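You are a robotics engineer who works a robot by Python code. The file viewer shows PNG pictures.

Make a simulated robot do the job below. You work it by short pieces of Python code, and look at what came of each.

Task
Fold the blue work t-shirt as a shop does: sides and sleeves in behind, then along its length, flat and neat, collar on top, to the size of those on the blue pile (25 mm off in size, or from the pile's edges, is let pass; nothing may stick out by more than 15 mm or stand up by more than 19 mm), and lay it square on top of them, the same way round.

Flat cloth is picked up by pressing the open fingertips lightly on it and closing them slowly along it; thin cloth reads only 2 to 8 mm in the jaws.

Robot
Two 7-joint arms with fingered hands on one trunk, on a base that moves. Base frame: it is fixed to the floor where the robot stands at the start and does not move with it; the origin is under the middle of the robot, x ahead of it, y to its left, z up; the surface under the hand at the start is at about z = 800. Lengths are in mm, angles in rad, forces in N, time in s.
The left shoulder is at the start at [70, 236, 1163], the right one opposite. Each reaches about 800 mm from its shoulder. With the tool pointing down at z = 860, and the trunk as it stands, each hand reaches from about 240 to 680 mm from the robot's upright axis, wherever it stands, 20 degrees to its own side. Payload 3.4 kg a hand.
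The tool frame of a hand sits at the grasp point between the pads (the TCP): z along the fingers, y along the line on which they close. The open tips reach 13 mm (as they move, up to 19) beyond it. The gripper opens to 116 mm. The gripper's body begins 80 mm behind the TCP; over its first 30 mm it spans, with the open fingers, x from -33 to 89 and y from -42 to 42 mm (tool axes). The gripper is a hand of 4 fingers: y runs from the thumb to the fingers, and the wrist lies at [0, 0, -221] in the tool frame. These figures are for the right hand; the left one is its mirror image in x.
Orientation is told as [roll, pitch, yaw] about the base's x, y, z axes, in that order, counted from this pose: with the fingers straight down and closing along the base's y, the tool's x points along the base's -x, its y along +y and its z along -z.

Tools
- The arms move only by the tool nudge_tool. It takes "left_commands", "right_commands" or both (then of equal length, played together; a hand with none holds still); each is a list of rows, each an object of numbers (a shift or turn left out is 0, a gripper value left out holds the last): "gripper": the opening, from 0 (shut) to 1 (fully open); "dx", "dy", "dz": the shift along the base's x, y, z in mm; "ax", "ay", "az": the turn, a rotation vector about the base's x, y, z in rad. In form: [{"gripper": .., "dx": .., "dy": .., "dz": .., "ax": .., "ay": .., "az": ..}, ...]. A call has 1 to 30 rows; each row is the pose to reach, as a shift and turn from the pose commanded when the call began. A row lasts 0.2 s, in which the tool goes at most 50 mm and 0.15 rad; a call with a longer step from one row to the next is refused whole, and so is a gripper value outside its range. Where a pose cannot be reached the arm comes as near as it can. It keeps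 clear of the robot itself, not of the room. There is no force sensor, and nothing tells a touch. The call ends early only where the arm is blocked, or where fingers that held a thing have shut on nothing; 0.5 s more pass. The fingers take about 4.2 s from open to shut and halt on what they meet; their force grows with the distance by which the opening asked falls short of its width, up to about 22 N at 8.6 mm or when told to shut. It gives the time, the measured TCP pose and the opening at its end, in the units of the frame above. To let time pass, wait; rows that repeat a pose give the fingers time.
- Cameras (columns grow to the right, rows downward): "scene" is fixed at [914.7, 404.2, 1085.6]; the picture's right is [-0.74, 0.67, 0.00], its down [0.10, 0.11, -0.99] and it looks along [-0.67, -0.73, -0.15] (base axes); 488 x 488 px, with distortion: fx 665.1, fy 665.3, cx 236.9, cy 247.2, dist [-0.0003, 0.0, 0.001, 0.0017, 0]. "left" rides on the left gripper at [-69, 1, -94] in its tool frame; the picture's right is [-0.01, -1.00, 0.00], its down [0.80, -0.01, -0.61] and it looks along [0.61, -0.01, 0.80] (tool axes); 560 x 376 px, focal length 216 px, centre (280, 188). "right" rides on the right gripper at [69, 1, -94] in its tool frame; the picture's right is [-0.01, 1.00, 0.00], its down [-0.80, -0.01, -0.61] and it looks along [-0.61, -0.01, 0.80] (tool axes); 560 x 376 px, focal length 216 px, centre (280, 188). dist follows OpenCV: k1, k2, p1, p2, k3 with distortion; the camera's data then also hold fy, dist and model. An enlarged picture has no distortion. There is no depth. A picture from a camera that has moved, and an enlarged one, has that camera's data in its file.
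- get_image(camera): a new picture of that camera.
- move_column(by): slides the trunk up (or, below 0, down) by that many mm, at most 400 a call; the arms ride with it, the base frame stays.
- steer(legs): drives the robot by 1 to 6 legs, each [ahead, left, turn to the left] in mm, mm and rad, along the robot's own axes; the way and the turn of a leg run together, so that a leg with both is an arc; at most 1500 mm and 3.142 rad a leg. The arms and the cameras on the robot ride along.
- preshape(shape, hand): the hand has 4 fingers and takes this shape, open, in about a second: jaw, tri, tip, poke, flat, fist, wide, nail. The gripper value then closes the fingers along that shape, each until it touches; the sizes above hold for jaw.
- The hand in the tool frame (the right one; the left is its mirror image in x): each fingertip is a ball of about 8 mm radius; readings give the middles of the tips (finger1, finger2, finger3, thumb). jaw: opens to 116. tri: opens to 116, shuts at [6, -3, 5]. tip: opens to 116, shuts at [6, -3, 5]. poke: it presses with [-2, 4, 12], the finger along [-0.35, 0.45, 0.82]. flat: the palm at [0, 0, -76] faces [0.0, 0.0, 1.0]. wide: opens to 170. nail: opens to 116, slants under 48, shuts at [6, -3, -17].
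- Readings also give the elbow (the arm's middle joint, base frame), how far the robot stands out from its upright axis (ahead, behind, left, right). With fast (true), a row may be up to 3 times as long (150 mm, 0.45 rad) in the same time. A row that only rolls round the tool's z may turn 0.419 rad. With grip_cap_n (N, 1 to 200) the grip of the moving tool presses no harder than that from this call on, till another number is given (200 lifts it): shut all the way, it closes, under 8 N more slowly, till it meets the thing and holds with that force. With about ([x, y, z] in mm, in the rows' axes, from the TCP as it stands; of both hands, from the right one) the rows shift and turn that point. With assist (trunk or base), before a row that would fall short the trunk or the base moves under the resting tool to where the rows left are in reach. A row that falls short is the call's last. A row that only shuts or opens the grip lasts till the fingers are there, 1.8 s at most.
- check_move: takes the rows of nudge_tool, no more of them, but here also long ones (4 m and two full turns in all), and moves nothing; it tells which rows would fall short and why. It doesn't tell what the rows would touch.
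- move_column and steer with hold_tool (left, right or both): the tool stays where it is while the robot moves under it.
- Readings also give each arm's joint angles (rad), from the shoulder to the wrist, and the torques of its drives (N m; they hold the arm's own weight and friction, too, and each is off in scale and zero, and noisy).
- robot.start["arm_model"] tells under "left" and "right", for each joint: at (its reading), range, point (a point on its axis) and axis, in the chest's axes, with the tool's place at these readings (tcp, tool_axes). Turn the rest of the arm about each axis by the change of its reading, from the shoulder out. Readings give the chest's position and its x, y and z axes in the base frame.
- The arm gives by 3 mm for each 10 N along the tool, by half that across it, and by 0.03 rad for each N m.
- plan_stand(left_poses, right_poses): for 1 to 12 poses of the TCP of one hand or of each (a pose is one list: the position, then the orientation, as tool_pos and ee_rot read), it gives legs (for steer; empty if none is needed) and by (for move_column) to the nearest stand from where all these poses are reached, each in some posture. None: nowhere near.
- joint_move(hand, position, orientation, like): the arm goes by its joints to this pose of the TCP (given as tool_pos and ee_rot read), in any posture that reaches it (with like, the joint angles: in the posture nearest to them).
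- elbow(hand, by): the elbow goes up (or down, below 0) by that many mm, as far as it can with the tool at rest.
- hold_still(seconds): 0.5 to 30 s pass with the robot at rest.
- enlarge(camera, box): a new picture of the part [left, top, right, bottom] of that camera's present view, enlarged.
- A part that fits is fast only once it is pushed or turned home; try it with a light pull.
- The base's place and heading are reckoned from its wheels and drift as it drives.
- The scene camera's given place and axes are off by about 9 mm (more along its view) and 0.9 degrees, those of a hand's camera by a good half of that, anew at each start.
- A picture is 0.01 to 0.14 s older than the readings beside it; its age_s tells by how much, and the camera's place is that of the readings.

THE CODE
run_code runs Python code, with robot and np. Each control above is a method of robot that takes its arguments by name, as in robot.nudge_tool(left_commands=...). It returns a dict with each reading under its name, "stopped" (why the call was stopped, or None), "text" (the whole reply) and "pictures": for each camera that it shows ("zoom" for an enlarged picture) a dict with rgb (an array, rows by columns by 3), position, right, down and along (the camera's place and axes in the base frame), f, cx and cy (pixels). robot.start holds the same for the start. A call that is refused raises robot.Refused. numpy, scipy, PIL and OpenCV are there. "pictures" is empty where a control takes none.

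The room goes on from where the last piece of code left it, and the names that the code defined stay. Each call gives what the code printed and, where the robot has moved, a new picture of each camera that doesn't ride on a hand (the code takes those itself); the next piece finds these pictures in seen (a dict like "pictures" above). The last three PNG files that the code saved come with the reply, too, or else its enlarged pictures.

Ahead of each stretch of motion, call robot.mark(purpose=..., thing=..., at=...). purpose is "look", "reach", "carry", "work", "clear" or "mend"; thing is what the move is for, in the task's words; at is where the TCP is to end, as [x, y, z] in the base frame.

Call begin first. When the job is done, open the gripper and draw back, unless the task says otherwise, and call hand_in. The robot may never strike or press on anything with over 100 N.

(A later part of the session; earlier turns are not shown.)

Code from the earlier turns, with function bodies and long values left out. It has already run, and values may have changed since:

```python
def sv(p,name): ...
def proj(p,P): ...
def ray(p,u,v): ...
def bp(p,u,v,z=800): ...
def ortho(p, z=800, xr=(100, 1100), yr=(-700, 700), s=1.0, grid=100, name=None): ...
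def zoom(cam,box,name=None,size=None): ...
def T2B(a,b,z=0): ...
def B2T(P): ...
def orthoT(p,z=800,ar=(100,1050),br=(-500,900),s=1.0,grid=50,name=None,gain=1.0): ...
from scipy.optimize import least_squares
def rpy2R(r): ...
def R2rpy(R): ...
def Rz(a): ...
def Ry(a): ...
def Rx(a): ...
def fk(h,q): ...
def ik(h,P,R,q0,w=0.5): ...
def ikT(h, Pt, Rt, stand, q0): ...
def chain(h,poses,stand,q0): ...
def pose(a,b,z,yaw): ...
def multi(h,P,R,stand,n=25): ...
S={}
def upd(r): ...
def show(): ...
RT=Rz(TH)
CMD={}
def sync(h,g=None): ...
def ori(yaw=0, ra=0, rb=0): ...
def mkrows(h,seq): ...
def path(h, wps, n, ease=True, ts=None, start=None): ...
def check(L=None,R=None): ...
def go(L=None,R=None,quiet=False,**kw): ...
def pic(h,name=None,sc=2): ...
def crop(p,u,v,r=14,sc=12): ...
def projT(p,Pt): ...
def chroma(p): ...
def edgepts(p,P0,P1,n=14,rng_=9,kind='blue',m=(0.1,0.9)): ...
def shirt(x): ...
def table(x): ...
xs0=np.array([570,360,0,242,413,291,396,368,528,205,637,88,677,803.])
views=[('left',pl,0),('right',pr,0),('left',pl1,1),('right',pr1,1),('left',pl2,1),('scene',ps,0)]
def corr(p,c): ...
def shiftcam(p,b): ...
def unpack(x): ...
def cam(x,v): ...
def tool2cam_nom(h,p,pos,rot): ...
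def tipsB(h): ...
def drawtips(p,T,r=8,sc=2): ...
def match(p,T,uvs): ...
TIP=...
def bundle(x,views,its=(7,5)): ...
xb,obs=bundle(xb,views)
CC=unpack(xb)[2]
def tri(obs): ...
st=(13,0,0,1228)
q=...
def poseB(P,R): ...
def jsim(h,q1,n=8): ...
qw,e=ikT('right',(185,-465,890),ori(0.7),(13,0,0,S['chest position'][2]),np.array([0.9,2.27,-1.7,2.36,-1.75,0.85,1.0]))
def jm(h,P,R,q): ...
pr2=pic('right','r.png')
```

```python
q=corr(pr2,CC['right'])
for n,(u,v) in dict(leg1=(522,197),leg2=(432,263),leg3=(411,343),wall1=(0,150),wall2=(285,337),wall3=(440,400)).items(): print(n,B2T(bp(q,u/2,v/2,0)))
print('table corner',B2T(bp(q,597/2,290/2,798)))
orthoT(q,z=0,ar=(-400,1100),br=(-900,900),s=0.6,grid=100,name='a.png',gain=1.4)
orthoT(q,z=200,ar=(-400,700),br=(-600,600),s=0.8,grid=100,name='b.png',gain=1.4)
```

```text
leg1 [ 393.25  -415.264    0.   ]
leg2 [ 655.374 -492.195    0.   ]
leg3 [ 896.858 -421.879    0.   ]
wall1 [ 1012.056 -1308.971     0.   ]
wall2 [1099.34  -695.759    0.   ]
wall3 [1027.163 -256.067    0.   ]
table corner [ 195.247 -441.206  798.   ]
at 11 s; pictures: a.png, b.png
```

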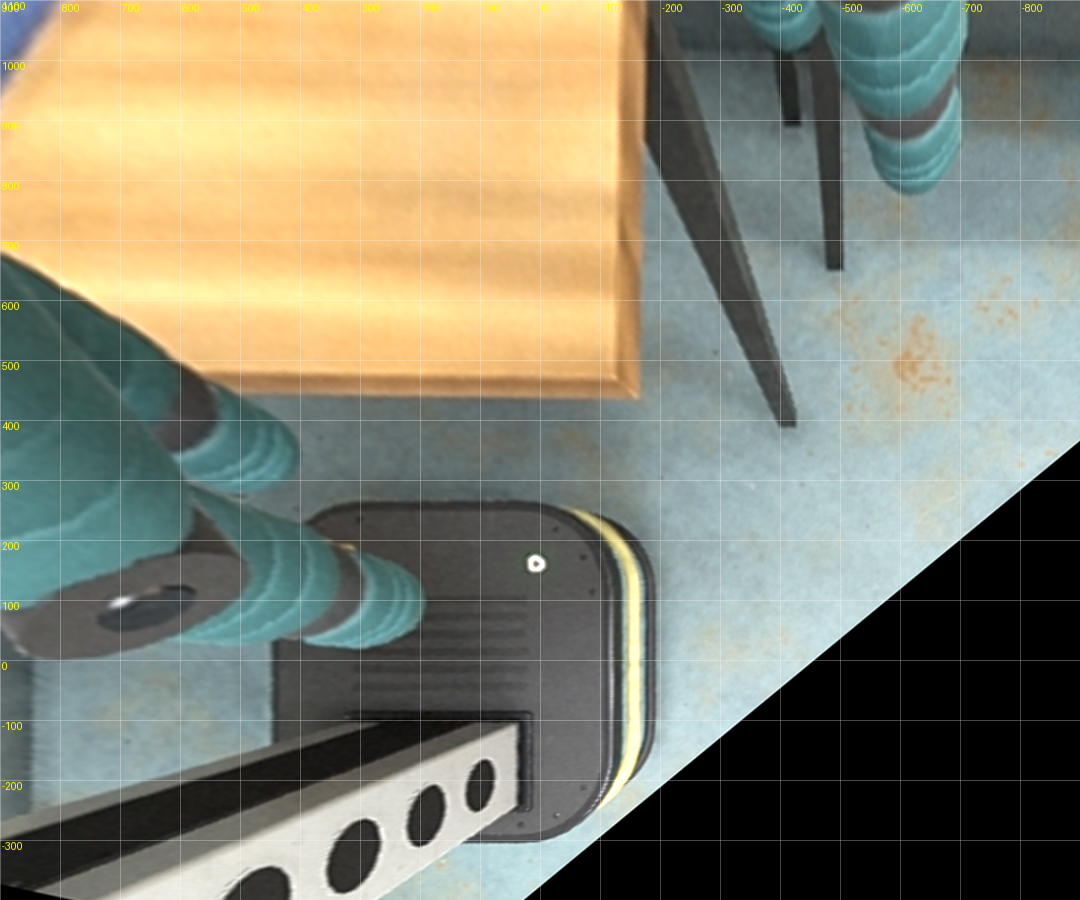

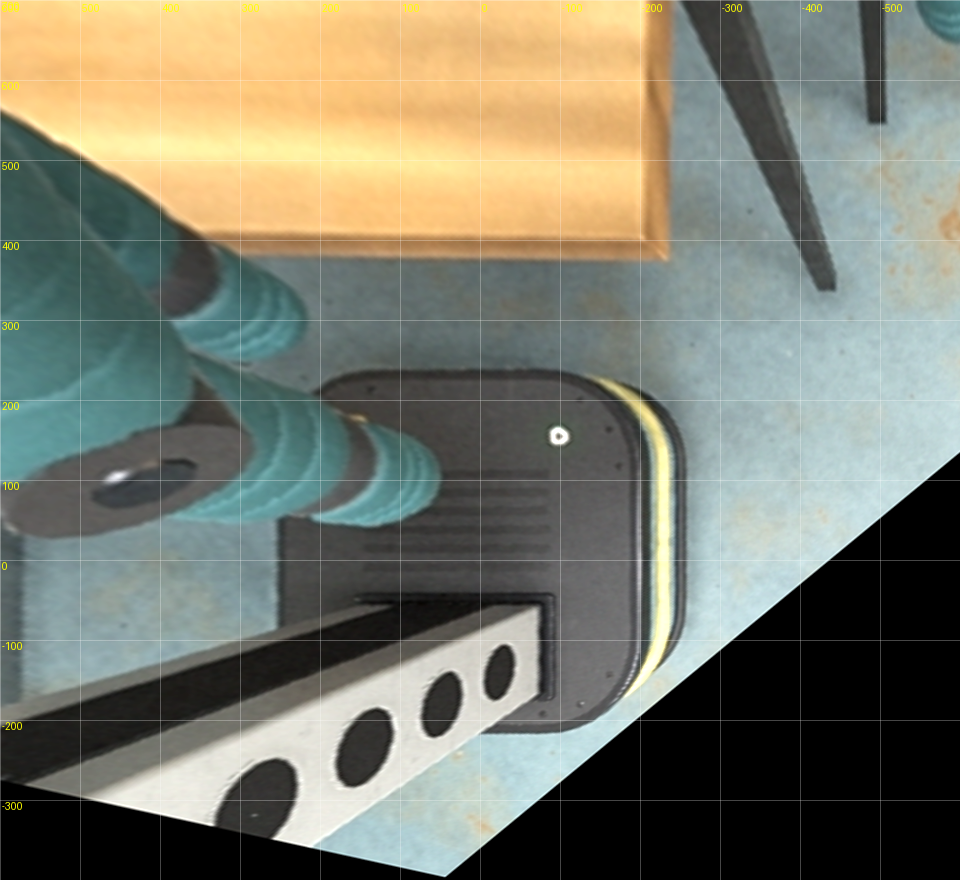

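```python
qs,e=ikT('right',(275,-160,850),ori(np.pi/2),(13,0,0,S['chest position'][2]),np.array([1.15,1.0,-1.85,2.4,-2.2,1.34,1.5])); print(qs,e)
jsim('right',qs,6)
robot.mark(purpose='reach',thing='near sleeve of the blue t-shirt',at=list(T2B(250,-160,815)))
jm('right',(275,-160,850),ori(np.pi/2),qs)
pr3=pic('right','r.png')
orthoT(corr(pr3,CC['right']),z=801,ar=(150,500),br=(-300,150),s=2,name='or.png')
```

```text
[ 1.156  0.996 -1.842  2.414 -2.195  1.353  1.521] 6.135988863932608e-05
[ 183. -464.  891.] [ -33. -462. 1327.] [ 0. -0. -1.]
[ 210. -397.  860.] [  10. -493. 1281.] [-0.07  0.08 -0.99]
[ 232. -332.  843.] [  63. -508. 1238.] [-0.12  0.1  -0.99]
[ 250. -271.  836.] [ 121. -505. 1201.] [-0.13  0.08 -0.99]
[ 265. -213.  839.] [ 182. -484. 1172.] [-0.09  0.04 -1.  ]
[ 276. -157.  850.] [ 238. -448. 1153.] [-0.  0. -1.]
left T [ 448.9  300.8 1040.6] rot [ 0.    -0.005 -1.569] w 82.5 q [ 1.88  1.22 -1.81  1.97 -1.45  1.57 -2.4 ]
   tips [[-18.2, 48.5, 5.3], [18.1, 49.4, 5.3], [19.1, -48.8, 4.2], [-19.7, -48.2, 4.9]] tq [6.53, -1.48, 8.22, -0.12, -0.06, -0.03, 0.07]
right T [ 275.1 -159.2  850.4] rot [0.002 0.003 1.57 ] w 115.9 q [ 1.18  1.   -1.87  2.43 -2.2   1.35  1.54]
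   tips [[19.2, 65.9, 4.6], [-19.0, 66.4, 5.4], [-19.7, -66.0, 5.5], [18.9, -66.5, 5.2]] tq [5.27, 1.4, 4.29, 2.73, 0.08, -0.01, -0.05]
base [13.  -0.6  0. ] 0.005 chest [17.6, -3.2, 1228.3] t 14.0 stopped None out [500.0, 260.0, 550.0, 520.0]
at 14 s; pictures: scene, r.png, or.png
```

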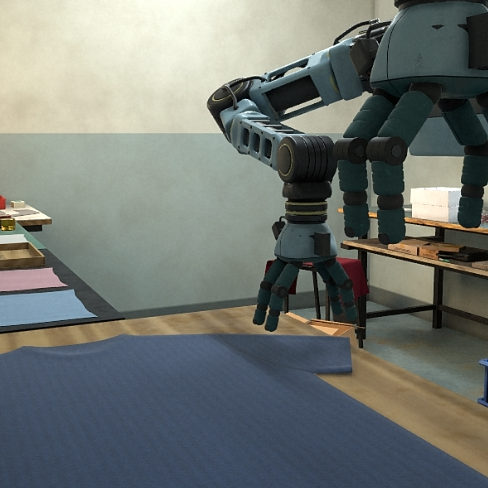

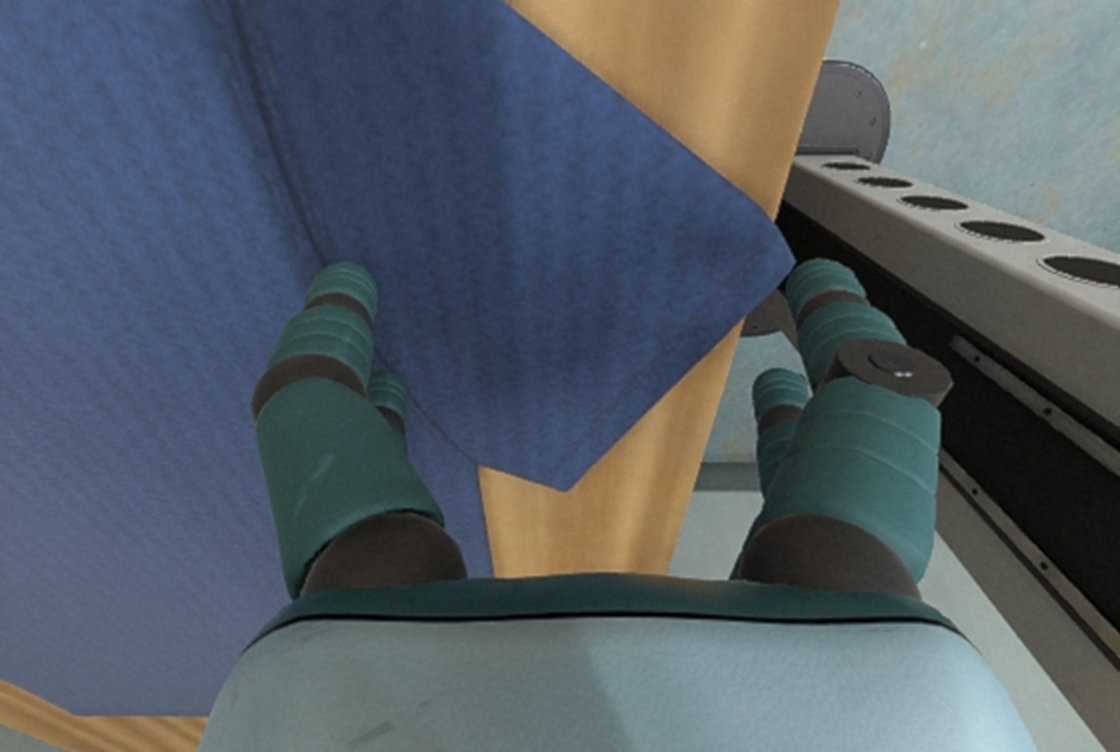

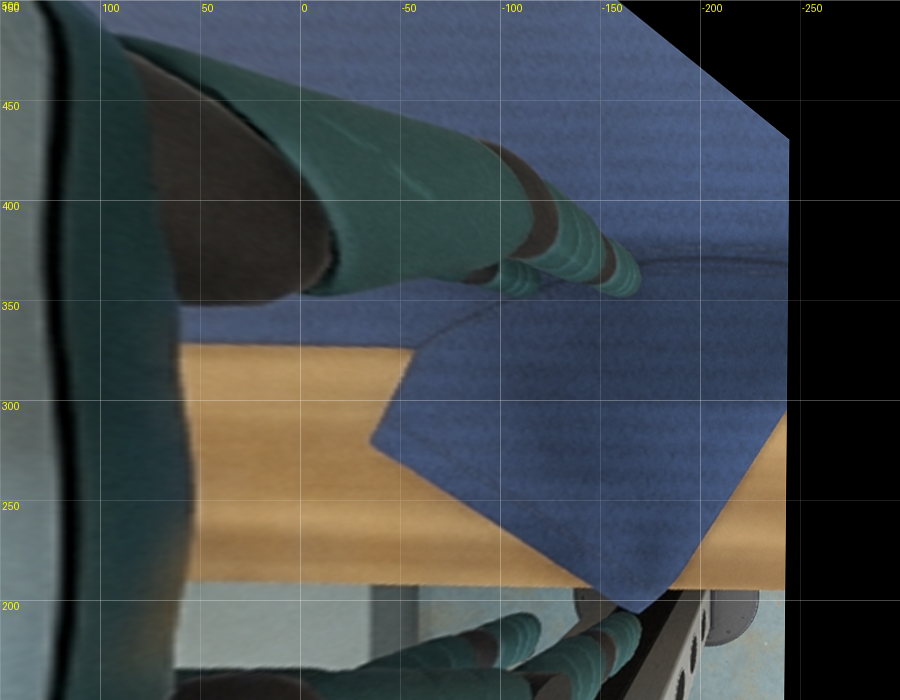

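```python
views2=views+[('right',pr3,1),('right',pr2,1)]
def bundle(x,views,its=(7,5),ztab=(800,8)):
  if len(x)==41: x=np.r_[x,0,0]
  for it in its:
    obs=[]
    xs,xt,C,b=unpack(x)
    for vi,v in enumerate(views):
        q=cam(x,v)
        for si,(a,b_) in enumerate(shirt(xs)+table(xt)):
            if v[1] is pr2 and si>=11: continue
            e=edgepts(q,a,b_,n=int(np.clip(np.linalg.norm(a-b_)/20,4,30)),rng_=it,kind='blue' if si<11 else 'table',m=(0.12,0.88) if si<11 else (0.03,0.97))
            if e: obs.append((vi,si,np.array(e)))
    def f(x):
        xs,xt,C,b=unpack(x); sg=shirt(xs)+table(xt); cams=[cam(x,v) for v in views]; res=[]
        for vi,si,e in obs:
            q=cams[vi]; a,b_=sg[si]; o=np.asarray(q['position']); n=np.cross(RT@a-o,RT@b_-o)
            l=np.array([n@q['right'],n@q['down'],n@q['along']]); 
            res.append(((e[:,0]-q['cx'])*l[0]+(e[:,1]-q['cy'])*l[1]+q['f']*l[2])/np.hypot(l[0],l[1])/1.0)
        for h,p,ms in TIP:
            q=corr(p,C[h]); c=np.mean([P for P,uv in ms],0)
            for P,uv in ms:
                sgn=np.sign((P-c)@q['right'])
                res.append((proj(q,P-sgn*x[41]*q['right']+[0,0,-x[42]])-uv)/2.5)
        for k,sp,sr in(('left',4,.006),('right',4,.006),('scene',6,.01)): res+= [C[k][:3]/sp,C[k][3:]/sr]
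        res+=[b/[3,3,.005],[(xs[13]-xt[5]-3)/2.0,(xt[5]-ztab[0])/ztab[1]],(xs-xs0)/50,x[41:43]/2.5]
        return np.concatenate(res)
    s=least_squares(f,x,loss='soft_l1',x_scale='jac'); x=s.x
    print(len(s.fun),np.median(np.abs(s.fun)))
  return x,obs
xb2,obs=bundle(xb,views2,its=(9,6))
for a in unpack(xb2): print(a)
print(xb2[41:])
```

```text
516 0.16239982022134275
526 0.1586170358311288
[581.705 359.374  -0.015 247.807 419.983 296.876 397.04  385.078 538.281 215.783 644.295  92.593 689.784 798.117]
[ 207.445  944.195 -433.668  841.063   -0.016  796.201]
{'left': array([-1.914, -5.32 , -2.965, -0.005,  0.007,  0.01 ]), 'right': array([-4.906,  2.114, -7.533, -0.   , -0.003, -0.003]), 'scene': array([-7.25 ,  0.464,  1.037,  0.005, -0.004,  0.011])}
[ 0.089 -0.082 -0.003]
[0.334 1.202]
at 14 s; pictures: none, as the robot has not moved
```

```python
CC=unpack(xb2)[2]
oldRT=RT.copy(); TH=-0.3205; RT=Rz(TH)
for h in CMD:
    CMD[h]['P']=RT.T@oldRT@CMD[h]['P']; CMD[h]['R']=RT.T@oldRT@CMD[h]['R']
def cp(h,name=None,sc=2): return corr(pic(h,name,sc),CC[h])
def cz(h,box,name=None,sc=2): return corr(zoom(h,box,name,sc),CC[h])
OL=ori(-np.pi/2); OR=ori(np.pi/2)
g0=38/116
Lq=path('left',[((375,335,880),OL,0.42),((359.5,339,820),OL,g0)],15,ts=[0.7,1])
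Rq=path('right',[((255,-154,838),OR,0.53),((247,-153,820),OR,g0)],15,ts=[0.7,1])
Rq=[(P,R,1-(1-g0)*min(1,(i+1)/14)) for i,(P,R,g) in enumerate(Rq)]
c=check(Lq,Rq)
if 'every row is in reach' in c['text']:
    robot.mark(purpose='reach',thing='near hem corner and near sleeve of the blue t-shirt',at=list(T2B(247,-153,812)))
    go(Lq,Rq)
    pl4=cp('left','l.png'); pr4=cp('right','r.png'); zs=cz('scene',[250,290,370,410],'z.png')
```

```text
every row is in reach
left fingertips at the last pose, as now bent (base frame): [[488.0, 175.0, 816.0], [500.0, 211.0, 816.0], [407.0, 242.0, 816.0], [396.0, 206.0, 816.0]]
right fingertips at the last pose, as now bent (base frame): [[118.0, -220.0, 815.0], [130.0, -184.0, 815.0], [255.0, -226.0, 815.0], [243.0, -262.0, 815.0]]
left T [358.4 339.7 821.1] rot [ 0.     0.002 -1.57 ] w 38.8 q [ 1.49  1.36 -2.12  2.06 -1.92  1.04 -2.34]
   tips [[-19.5, 27.5, 3.6], [18.4, 26.0, 4.5], [18.5, -27.1, 4.0], [-19.0, -26.8, 3.3]] tq [3.98, 0.68, 6.27, 0.9, -0.19, -0.09, 0.13]
right T [ 246.8 -152.6  820. ] rot [ 0.    -0.003  1.568] w 36.9 q [ 1.08  0.99 -1.94  2.43 -2.37  1.32  1.62]
   tips [[18.8, 26.9, 5.5], [-19.0, 26.9, 4.8], [-19.7, -27.5, 5.3], [19.1, -25.9, 3.6]] tq [4.66, 1.8, 3.45, 3.16, 0.09, -0.04, -0.1]
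base [13.  -0.4  0. ] 0.021 chest [17.2, -2.9, 1227.8] t 17.6 stopped None out [410.0, 260.0, 570.0, 520.0]
at 18 s; pictures: scene, l.png, r.png, z.png
```

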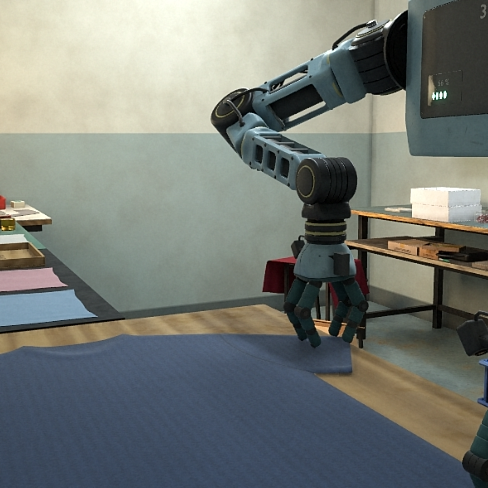

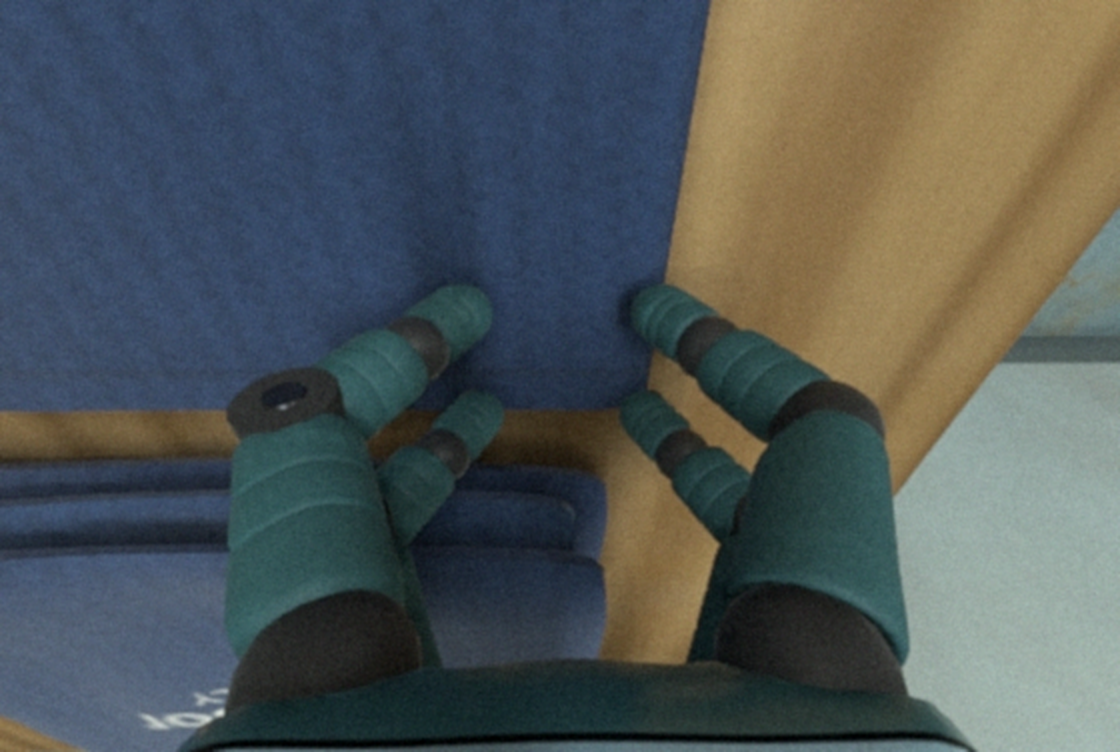

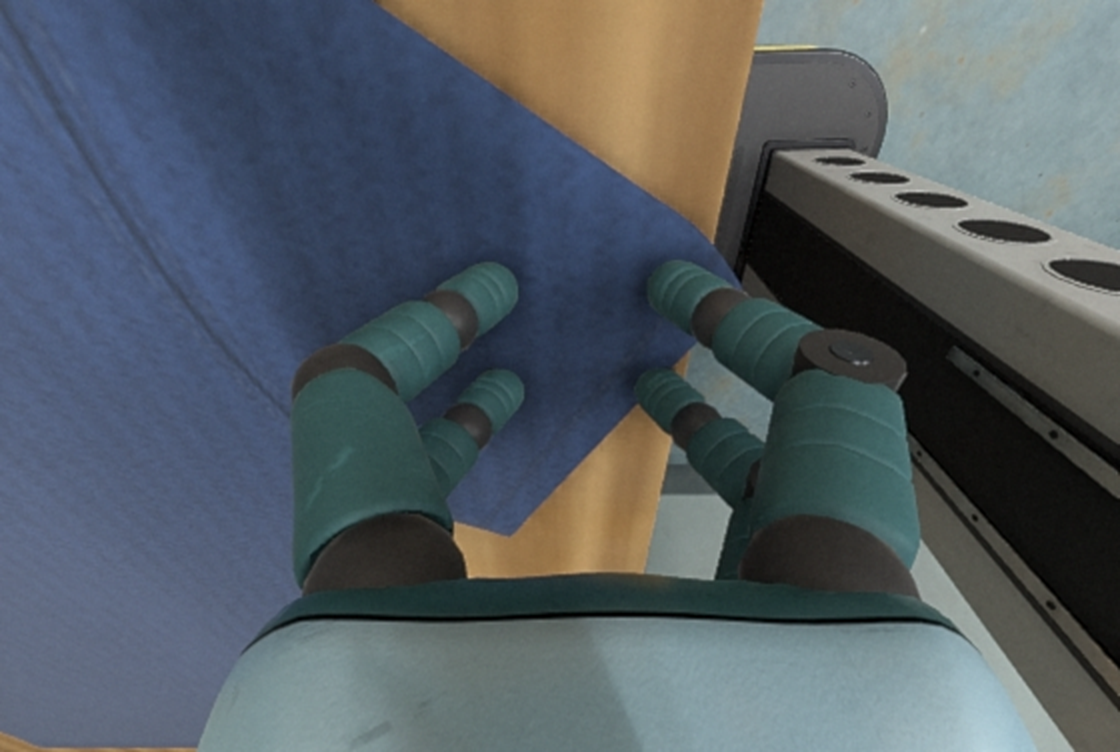

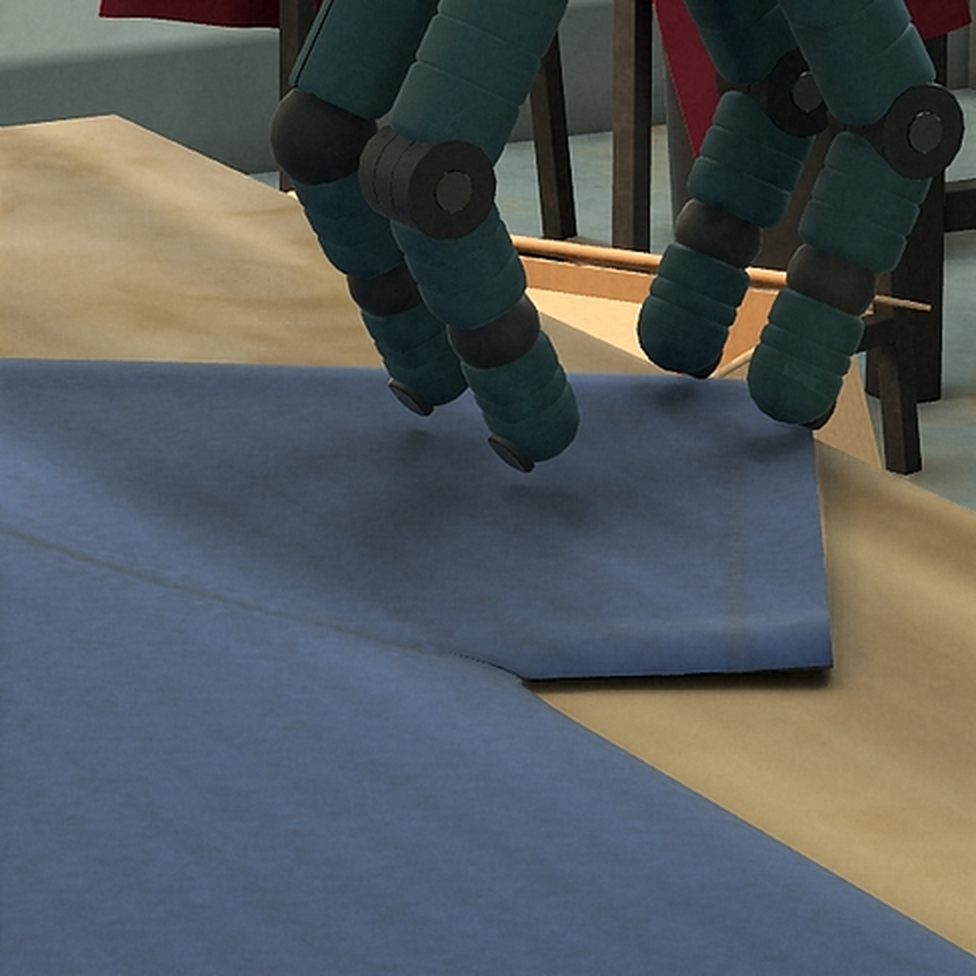

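```python
def jac(h):
    q=np.array(S[h+'_joint angles']); p0,R0_,_=fk(h,q); J=np.zeros((3,7))
    for i in range(7):
        d=q.copy(); d[i]+=1e-4; J[:,i]=(fk(h,d)[0]-p0)/1e-4/1000
    return J
def force(h,t0):
    dt=np.array(S[h+'_joint torques'])-t0; J=jac(h)
    W=np.array([.3,.3,.3,.25,.08,.08,.08])
    return -np.linalg.lstsq(J.T/W[:,None],dt/W,rcond=None)[0]
T0={h:np.array(S[h+'_joint torques']) for h in CMD}
def down(zl_,zr_,n=2):
    Lq=path('left',[(np.r_[CMD['left']['P'][:2],zl_],None,None)],n,ease=False) if zl_ else None
    Rq=path('right',[(np.r_[CMD['right']['P'][:2],zr_],None,None)],n,ease=False) if zr_ else None
    go(Lq,Rq,quiet=True)
    for h in CMD: print(h,'cmd',np.round(CMD[h]['P'],1),'is',np.round(RT.T@S[h+'_tool_pos'],1),'F',np.round(force(h,T0[h]),1),S[h+'_fingertips'],S[h+'_grip_width'])
down(812,812,3)
zs=cz('scene',[270,310,360,400],'z.png'); a=cz('left',[200,110,360,240],'l.png'); a=cz('right',[200,100,380,230],'r.png')
```

```text
left cmd [359.5 339.  812. ] is [358.8 339.7 815.1] F [1.6 0.5 3.7] [[-19.5, 27.5, 3.6], [19.1, 27.9, 3.9], [18.5, -27.1, 4.0], [-19.0, -26.8, 3.3]] 38.8
right cmd [ 247. -153.  812.] is [ 246.6 -153.   814.7] F [-0.5  0.3  8.8] [[19.3, 26.7, 4.2], [-19.1, 26.7, 4.0], [-19.2, -27.3, 4.2], [19.5, -27.0, 3.7]] 38.4
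at 19 s; pictures: scene, z.png, l.png, r.png
```

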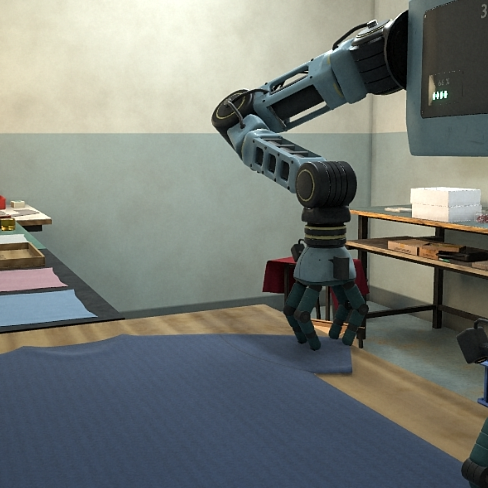

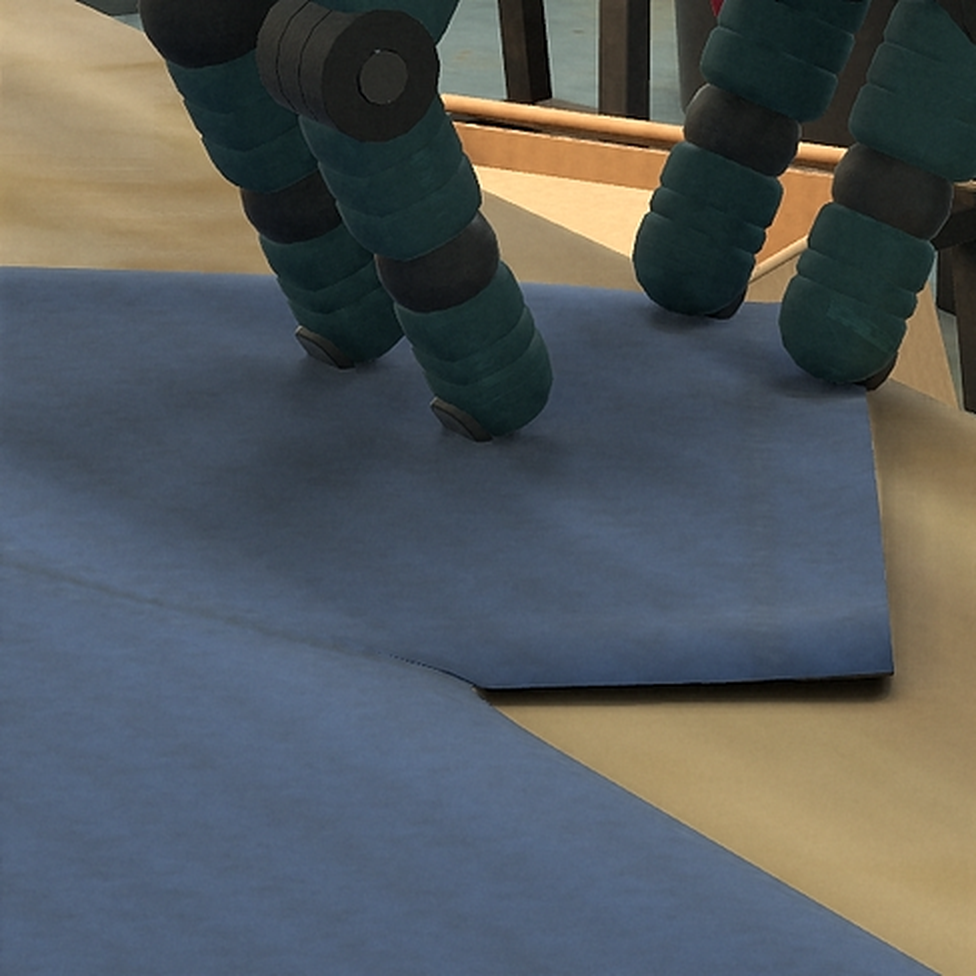

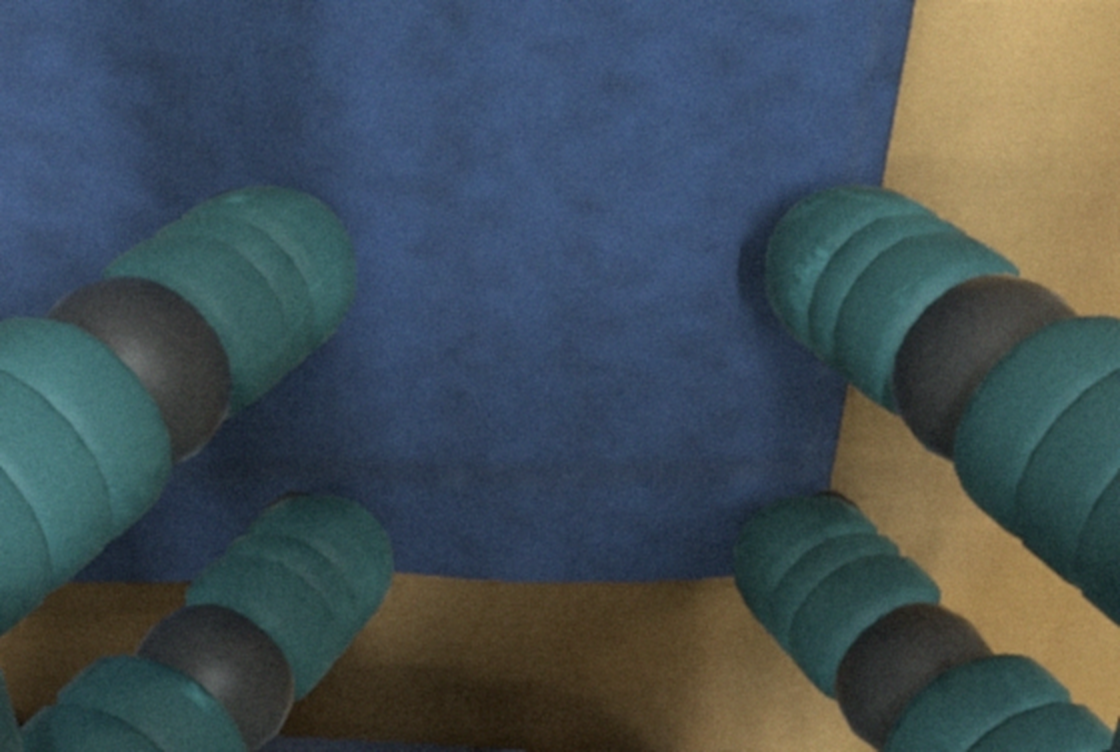

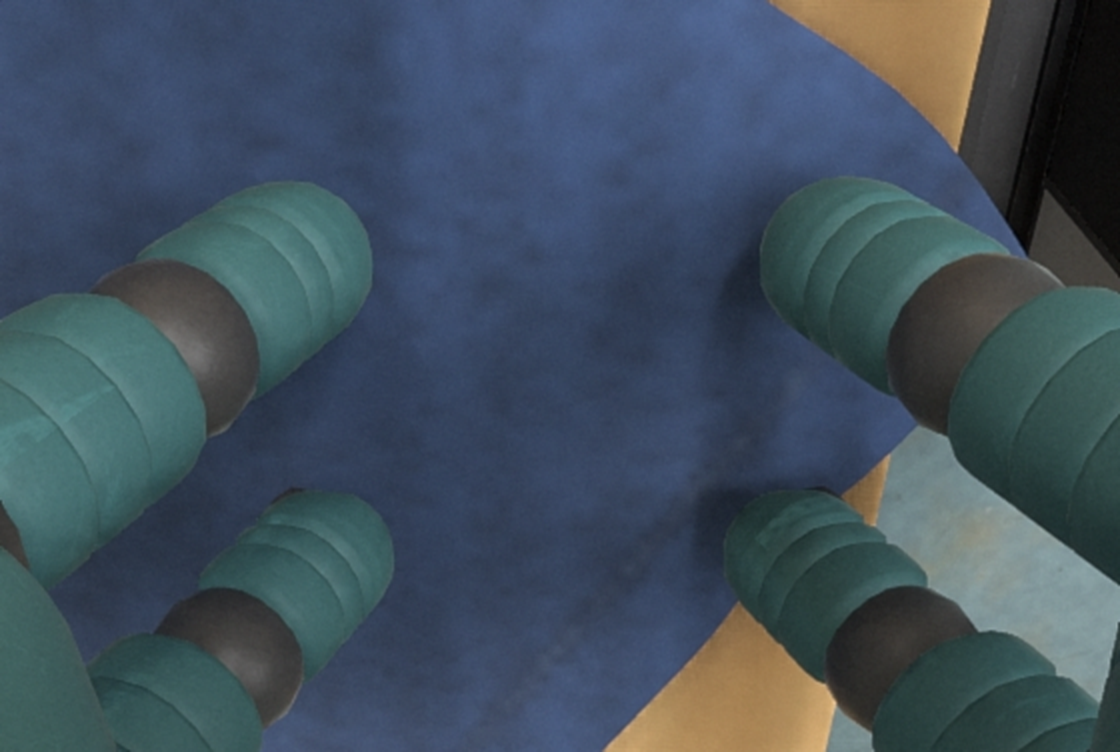

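```python
def pinch(h,dirv,n=10,dz=0.5,hold=2,wend=4):
    c=CMD[h]; w0=c['g']*116; out=[]
    for i in range(1,n+1):
        w=w0*(1-i/n); s=(w0-max(w,wend))/2
        out.append((c['P']+np.array(dirv,float)*s+[0,0,dz*i/n],c['R'],w/116))
    return out+[out[-1]]*hold
robot.mark(purpose='work',thing='pinch the near hem corner and the near sleeve',at=list(T2B(264,-153,813)))
go(pinch('left',(1,0,0),hold=1),pinch('right',(1,0,0),hold=1))
zs=cz('scene',[250,300,360,410],'z.png'); a=cz('left',[180,100,380,250],'l.png'); a=cz('right',[180,90,400,250],'r.png')
```

```text
left T [375.5 339.9 813.8] rot [ 0.002  0.003 -1.572] w 12.9 q [ 1.47  1.29 -2.11  1.99 -1.89  1.02 -2.36]
   tips [[-19.2, 5.3, 1.5], [19.4, 7.3, 2.5], [19.1, -9.0, 2.4], [-19.6, -10.0, 1.8]] tq [4.59, 0.71, 7.02, 0.79, -0.16, -0.06, 0.09]
right T [ 263.3 -152.9  813.2] rot [ 0.    -0.005  1.57 ] w 12.5 q [ 1.11  0.97 -1.94  2.37 -2.33  1.28  1.59]
   tips [[19.1, 6.0, 1.8], [-19.5, 8.7, 2.0], [-18.2, -8.2, 2.1], [19.0, -10.6, 2.1]] tq [5.2, 1.53, 3.43, 2.1, -0.15, 0.09, 0.0]
base [13.  -0.5  0. ] 0.021 chest [16.7, -2.7, 1227.9] t 21.9 stopped None out [420.0, 260.0, 560.0, 510.0]
at 22 s; pictures: scene, z.png, l.png, r.png
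```

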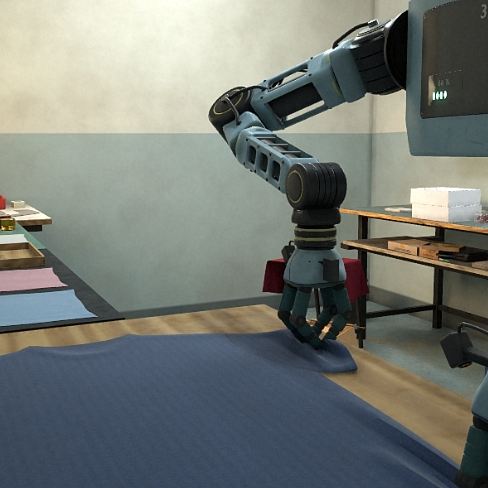

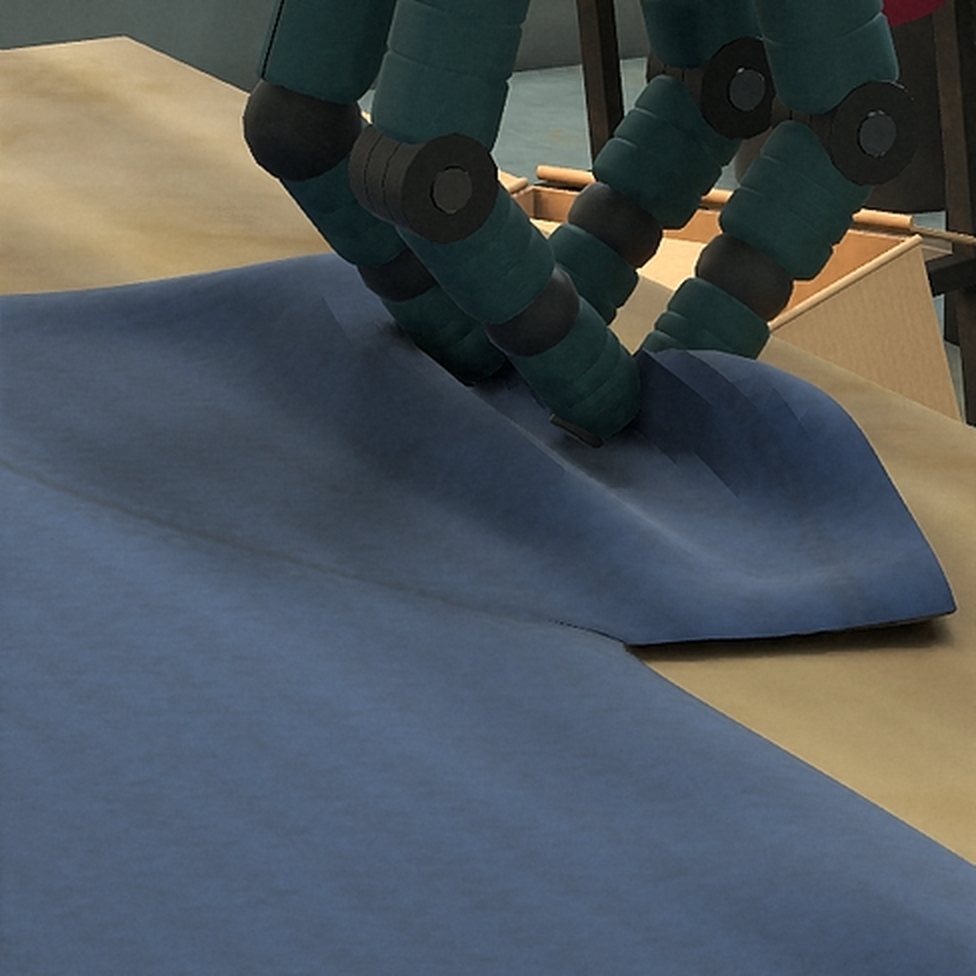

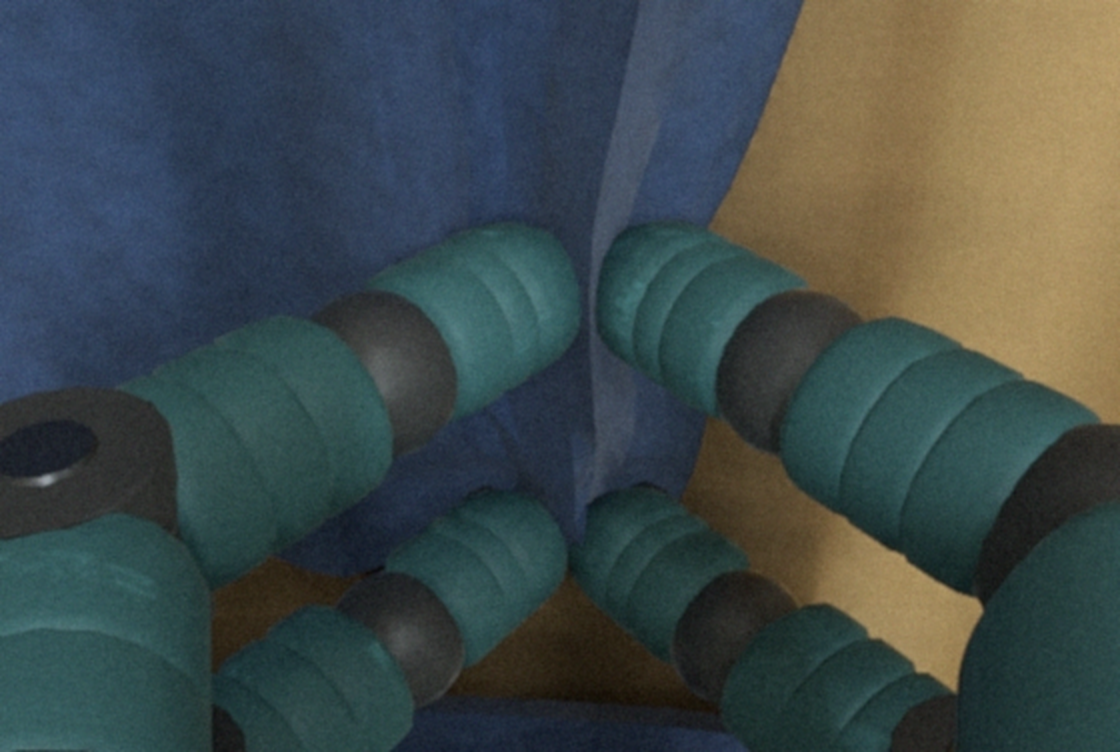

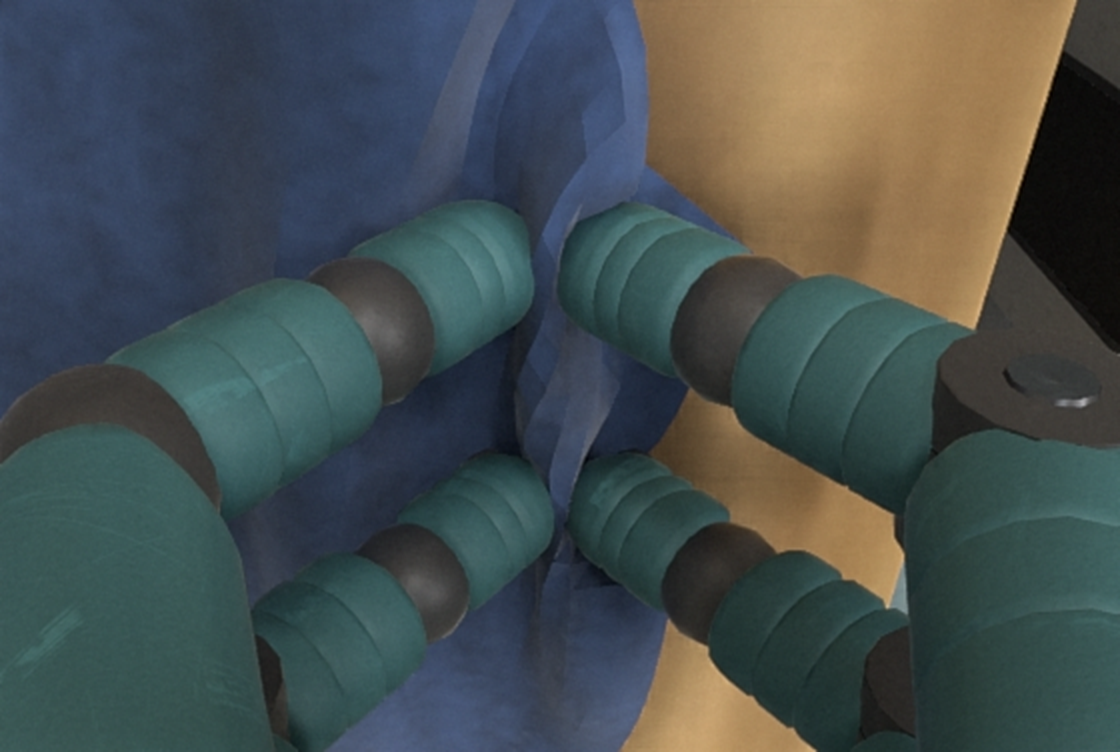

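```python
robot.mark(purpose='work',thing='fold the near side and sleeve in',at=list(T2B(436,-153,960)))
Lq=path('left',[((400,339,842),None,0),((436,339,864),None,0)],10,ts=[.45,1])
Rq=path('right',[((335,-153,890),None,0),((436,-153,962),None,0)],10,ts=[.45,1])
c=check(Lq,Rq)
if 'every row is in reach' in c['text']:
    go(Lq,Rq)
    a=cp('left','l.png'); a=cp('right','r.png'); zs=cz('scene',[100,170,488,488],'z.png')
```

```text
every row is in reach
left fingertips at the last pose, as now bent (base frame): [[519.0, 165.0, 864.0], [533.0, 201.0, 863.0], [518.0, 206.0, 863.0], [505.0, 170.0, 863.0]]
right fingertips at the last pose, as now bent (base frame): [[354.0, -299.0, 960.0], [363.0, -262.0, 960.0], [379.0, -267.0, 960.0], [369.0, -304.0, 960.0]]
left T [435.4 339.5 864.3] rot [ 0.     0.002 -1.57 ] w 12.9 q [ 1.56  1.21 -2.    1.86 -1.72  1.15 -2.47]
   tips [[-19.2, 5.3, 1.5], [19.4, 7.3, 2.5], [19.1, -9.0, 2.4], [-19.6, -10.0, 1.8]] tq [6.08, -0.02, 7.85, 0.72, -0.04, 0.01, 0.13]
right T [ 435.7 -152.5  961.9] rot [ 0.002 -0.003  1.568] w 12.5 q [ 1.47  0.88 -1.6   2.02 -1.67  1.5   1.17]
   tips [[19.1, 6.0, 1.8], [-19.5, 8.7, 2.0], [-18.2, -8.2, 2.1], [19.0, -10.6, 2.1]] tq [8.65, 0.56, 6.27, -0.16, -0.03, 0.08, -0.08]
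base [13.  -0.4  0. ] 0.021 chest [18.1, -3.2, 1227.7] t 24.6 stopped None out [480.0, 260.0, 550.0, 490.0]
at 26 s; pictures: scene, l.png, r.png, z.png
```

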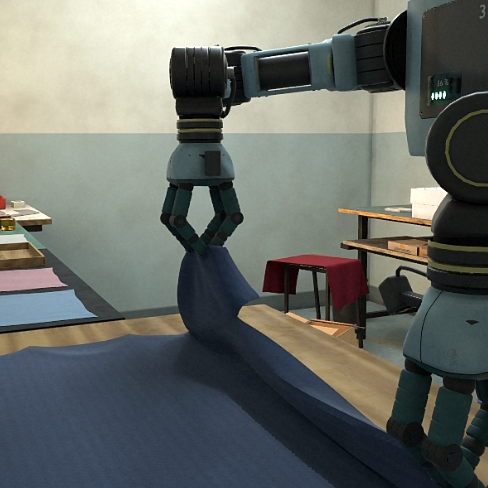

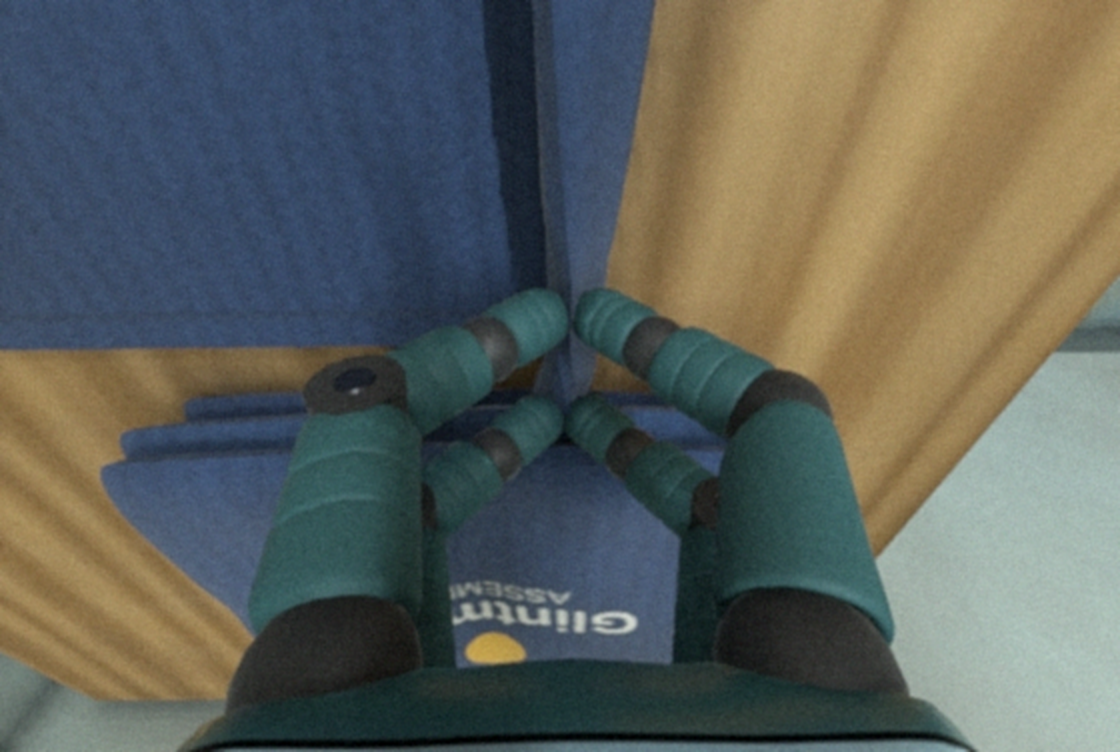

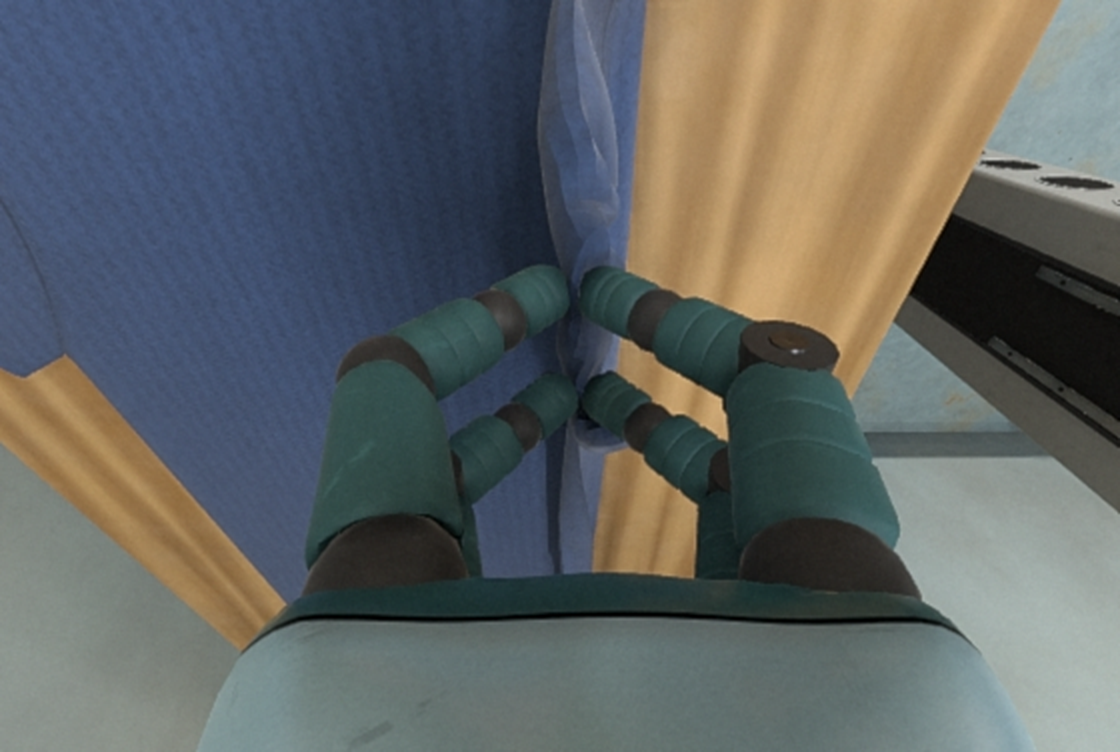

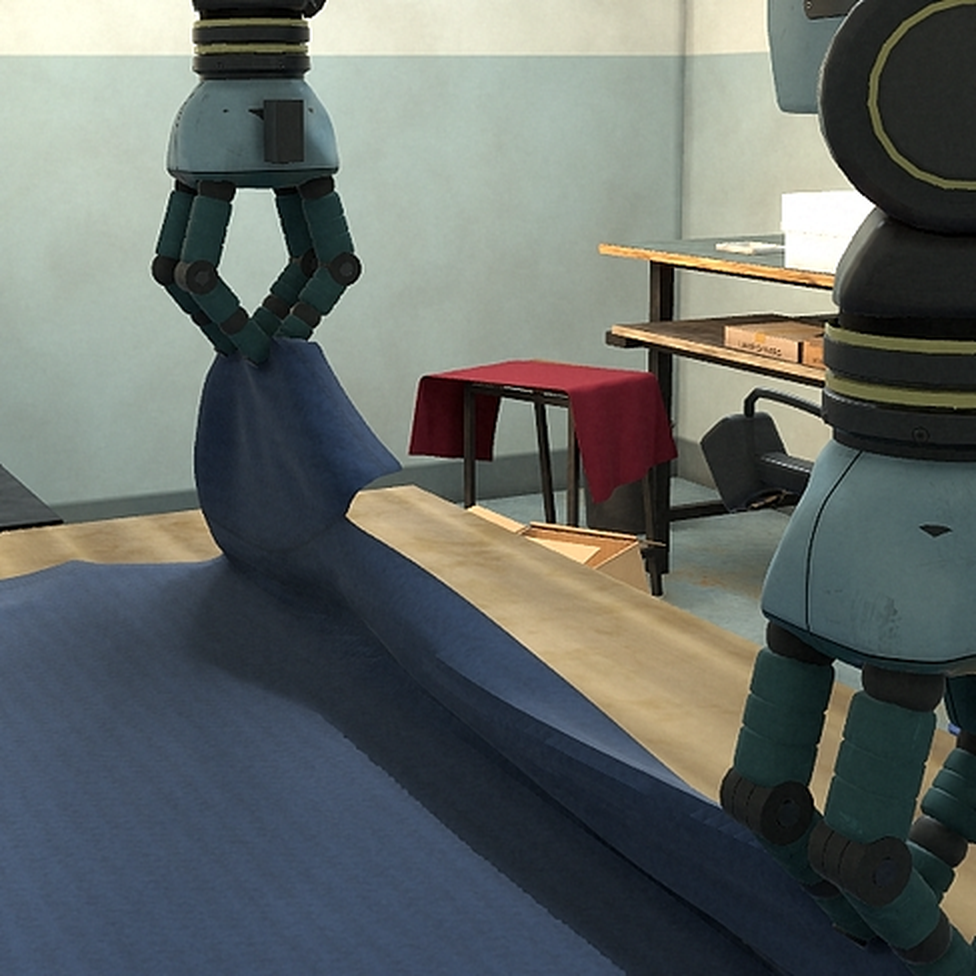

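```python
robot.mark(purpose='work',thing='fold the near side and sleeve in',at=list(T2B(598,-153,830)))
Lq=path('left',[((470,339,852),ori(-np.pi/2,0,0.22),0),((494,339,826),ori(-np.pi/2,0,0.42),0)],11,ts=[.5,1])
Rq=path('right',[((530,-153,905),None,0),((598,-153,830),None,0)],11,ts=[.5,1])
c=check(Lq,Rq)
if 'every row is in reach' in c['text']:
    go(Lq,Rq)
    a=cp('left','l.png'); b=cp('right','r.png'); zs=cz('scene',[60,250,460,488],'z.png')
```

```text
every row is in reach
left fingertips at the last pose, as now bent (base frame): [[573.0, 147.0, 824.0], [587.0, 183.0, 822.0], [573.0, 187.0, 829.0], [560.0, 152.0, 829.0]]
right fingertips at the last pose, as now bent (base frame): [[508.0, -350.0, 828.0], [517.0, -313.0, 828.0], [533.0, -318.0, 828.0], [523.0, -355.0, 828.0]]
left T [493.3 339.  826.7] rot [-0.419  0.005 -1.574] w 12.5 q [ 1.37  0.61 -1.95  0.9  -1.29  1.48 -2.92]
   tips [[-19.2, 5.3, 1.5], [19.0, 6.1, 2.7], [19.4, -9.2, 2.4], [-19.6, -10.0, 1.8]] tq [10.69, 1.91, 5.11, -0.28, -0.05, 0.29, 0.09]
right T [ 598.3 -152.9  829.8] rot [0.    0.002 1.57 ] w 12.5 q [ 1.26  0.36 -1.63  0.93 -1.71  1.27  0.62]
   tips [[19.1, 6.0, 1.8], [-19.5, 8.7, 2.0], [-18.2, -8.2, 2.1], [19.0, -10.6, 2.1]] tq [11.53, 0.59, 4.77, 0.16, -0.04, -0.03, -0.02]
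base [13.  -0.5  0. ] 0.021 chest [19.2, -3.5, 1228.7] t 29.7 stopped None out [630.0, 260.0, 440.0, 370.0]
at 31 s; pictures: scene, l.png, r.png, z.png
```

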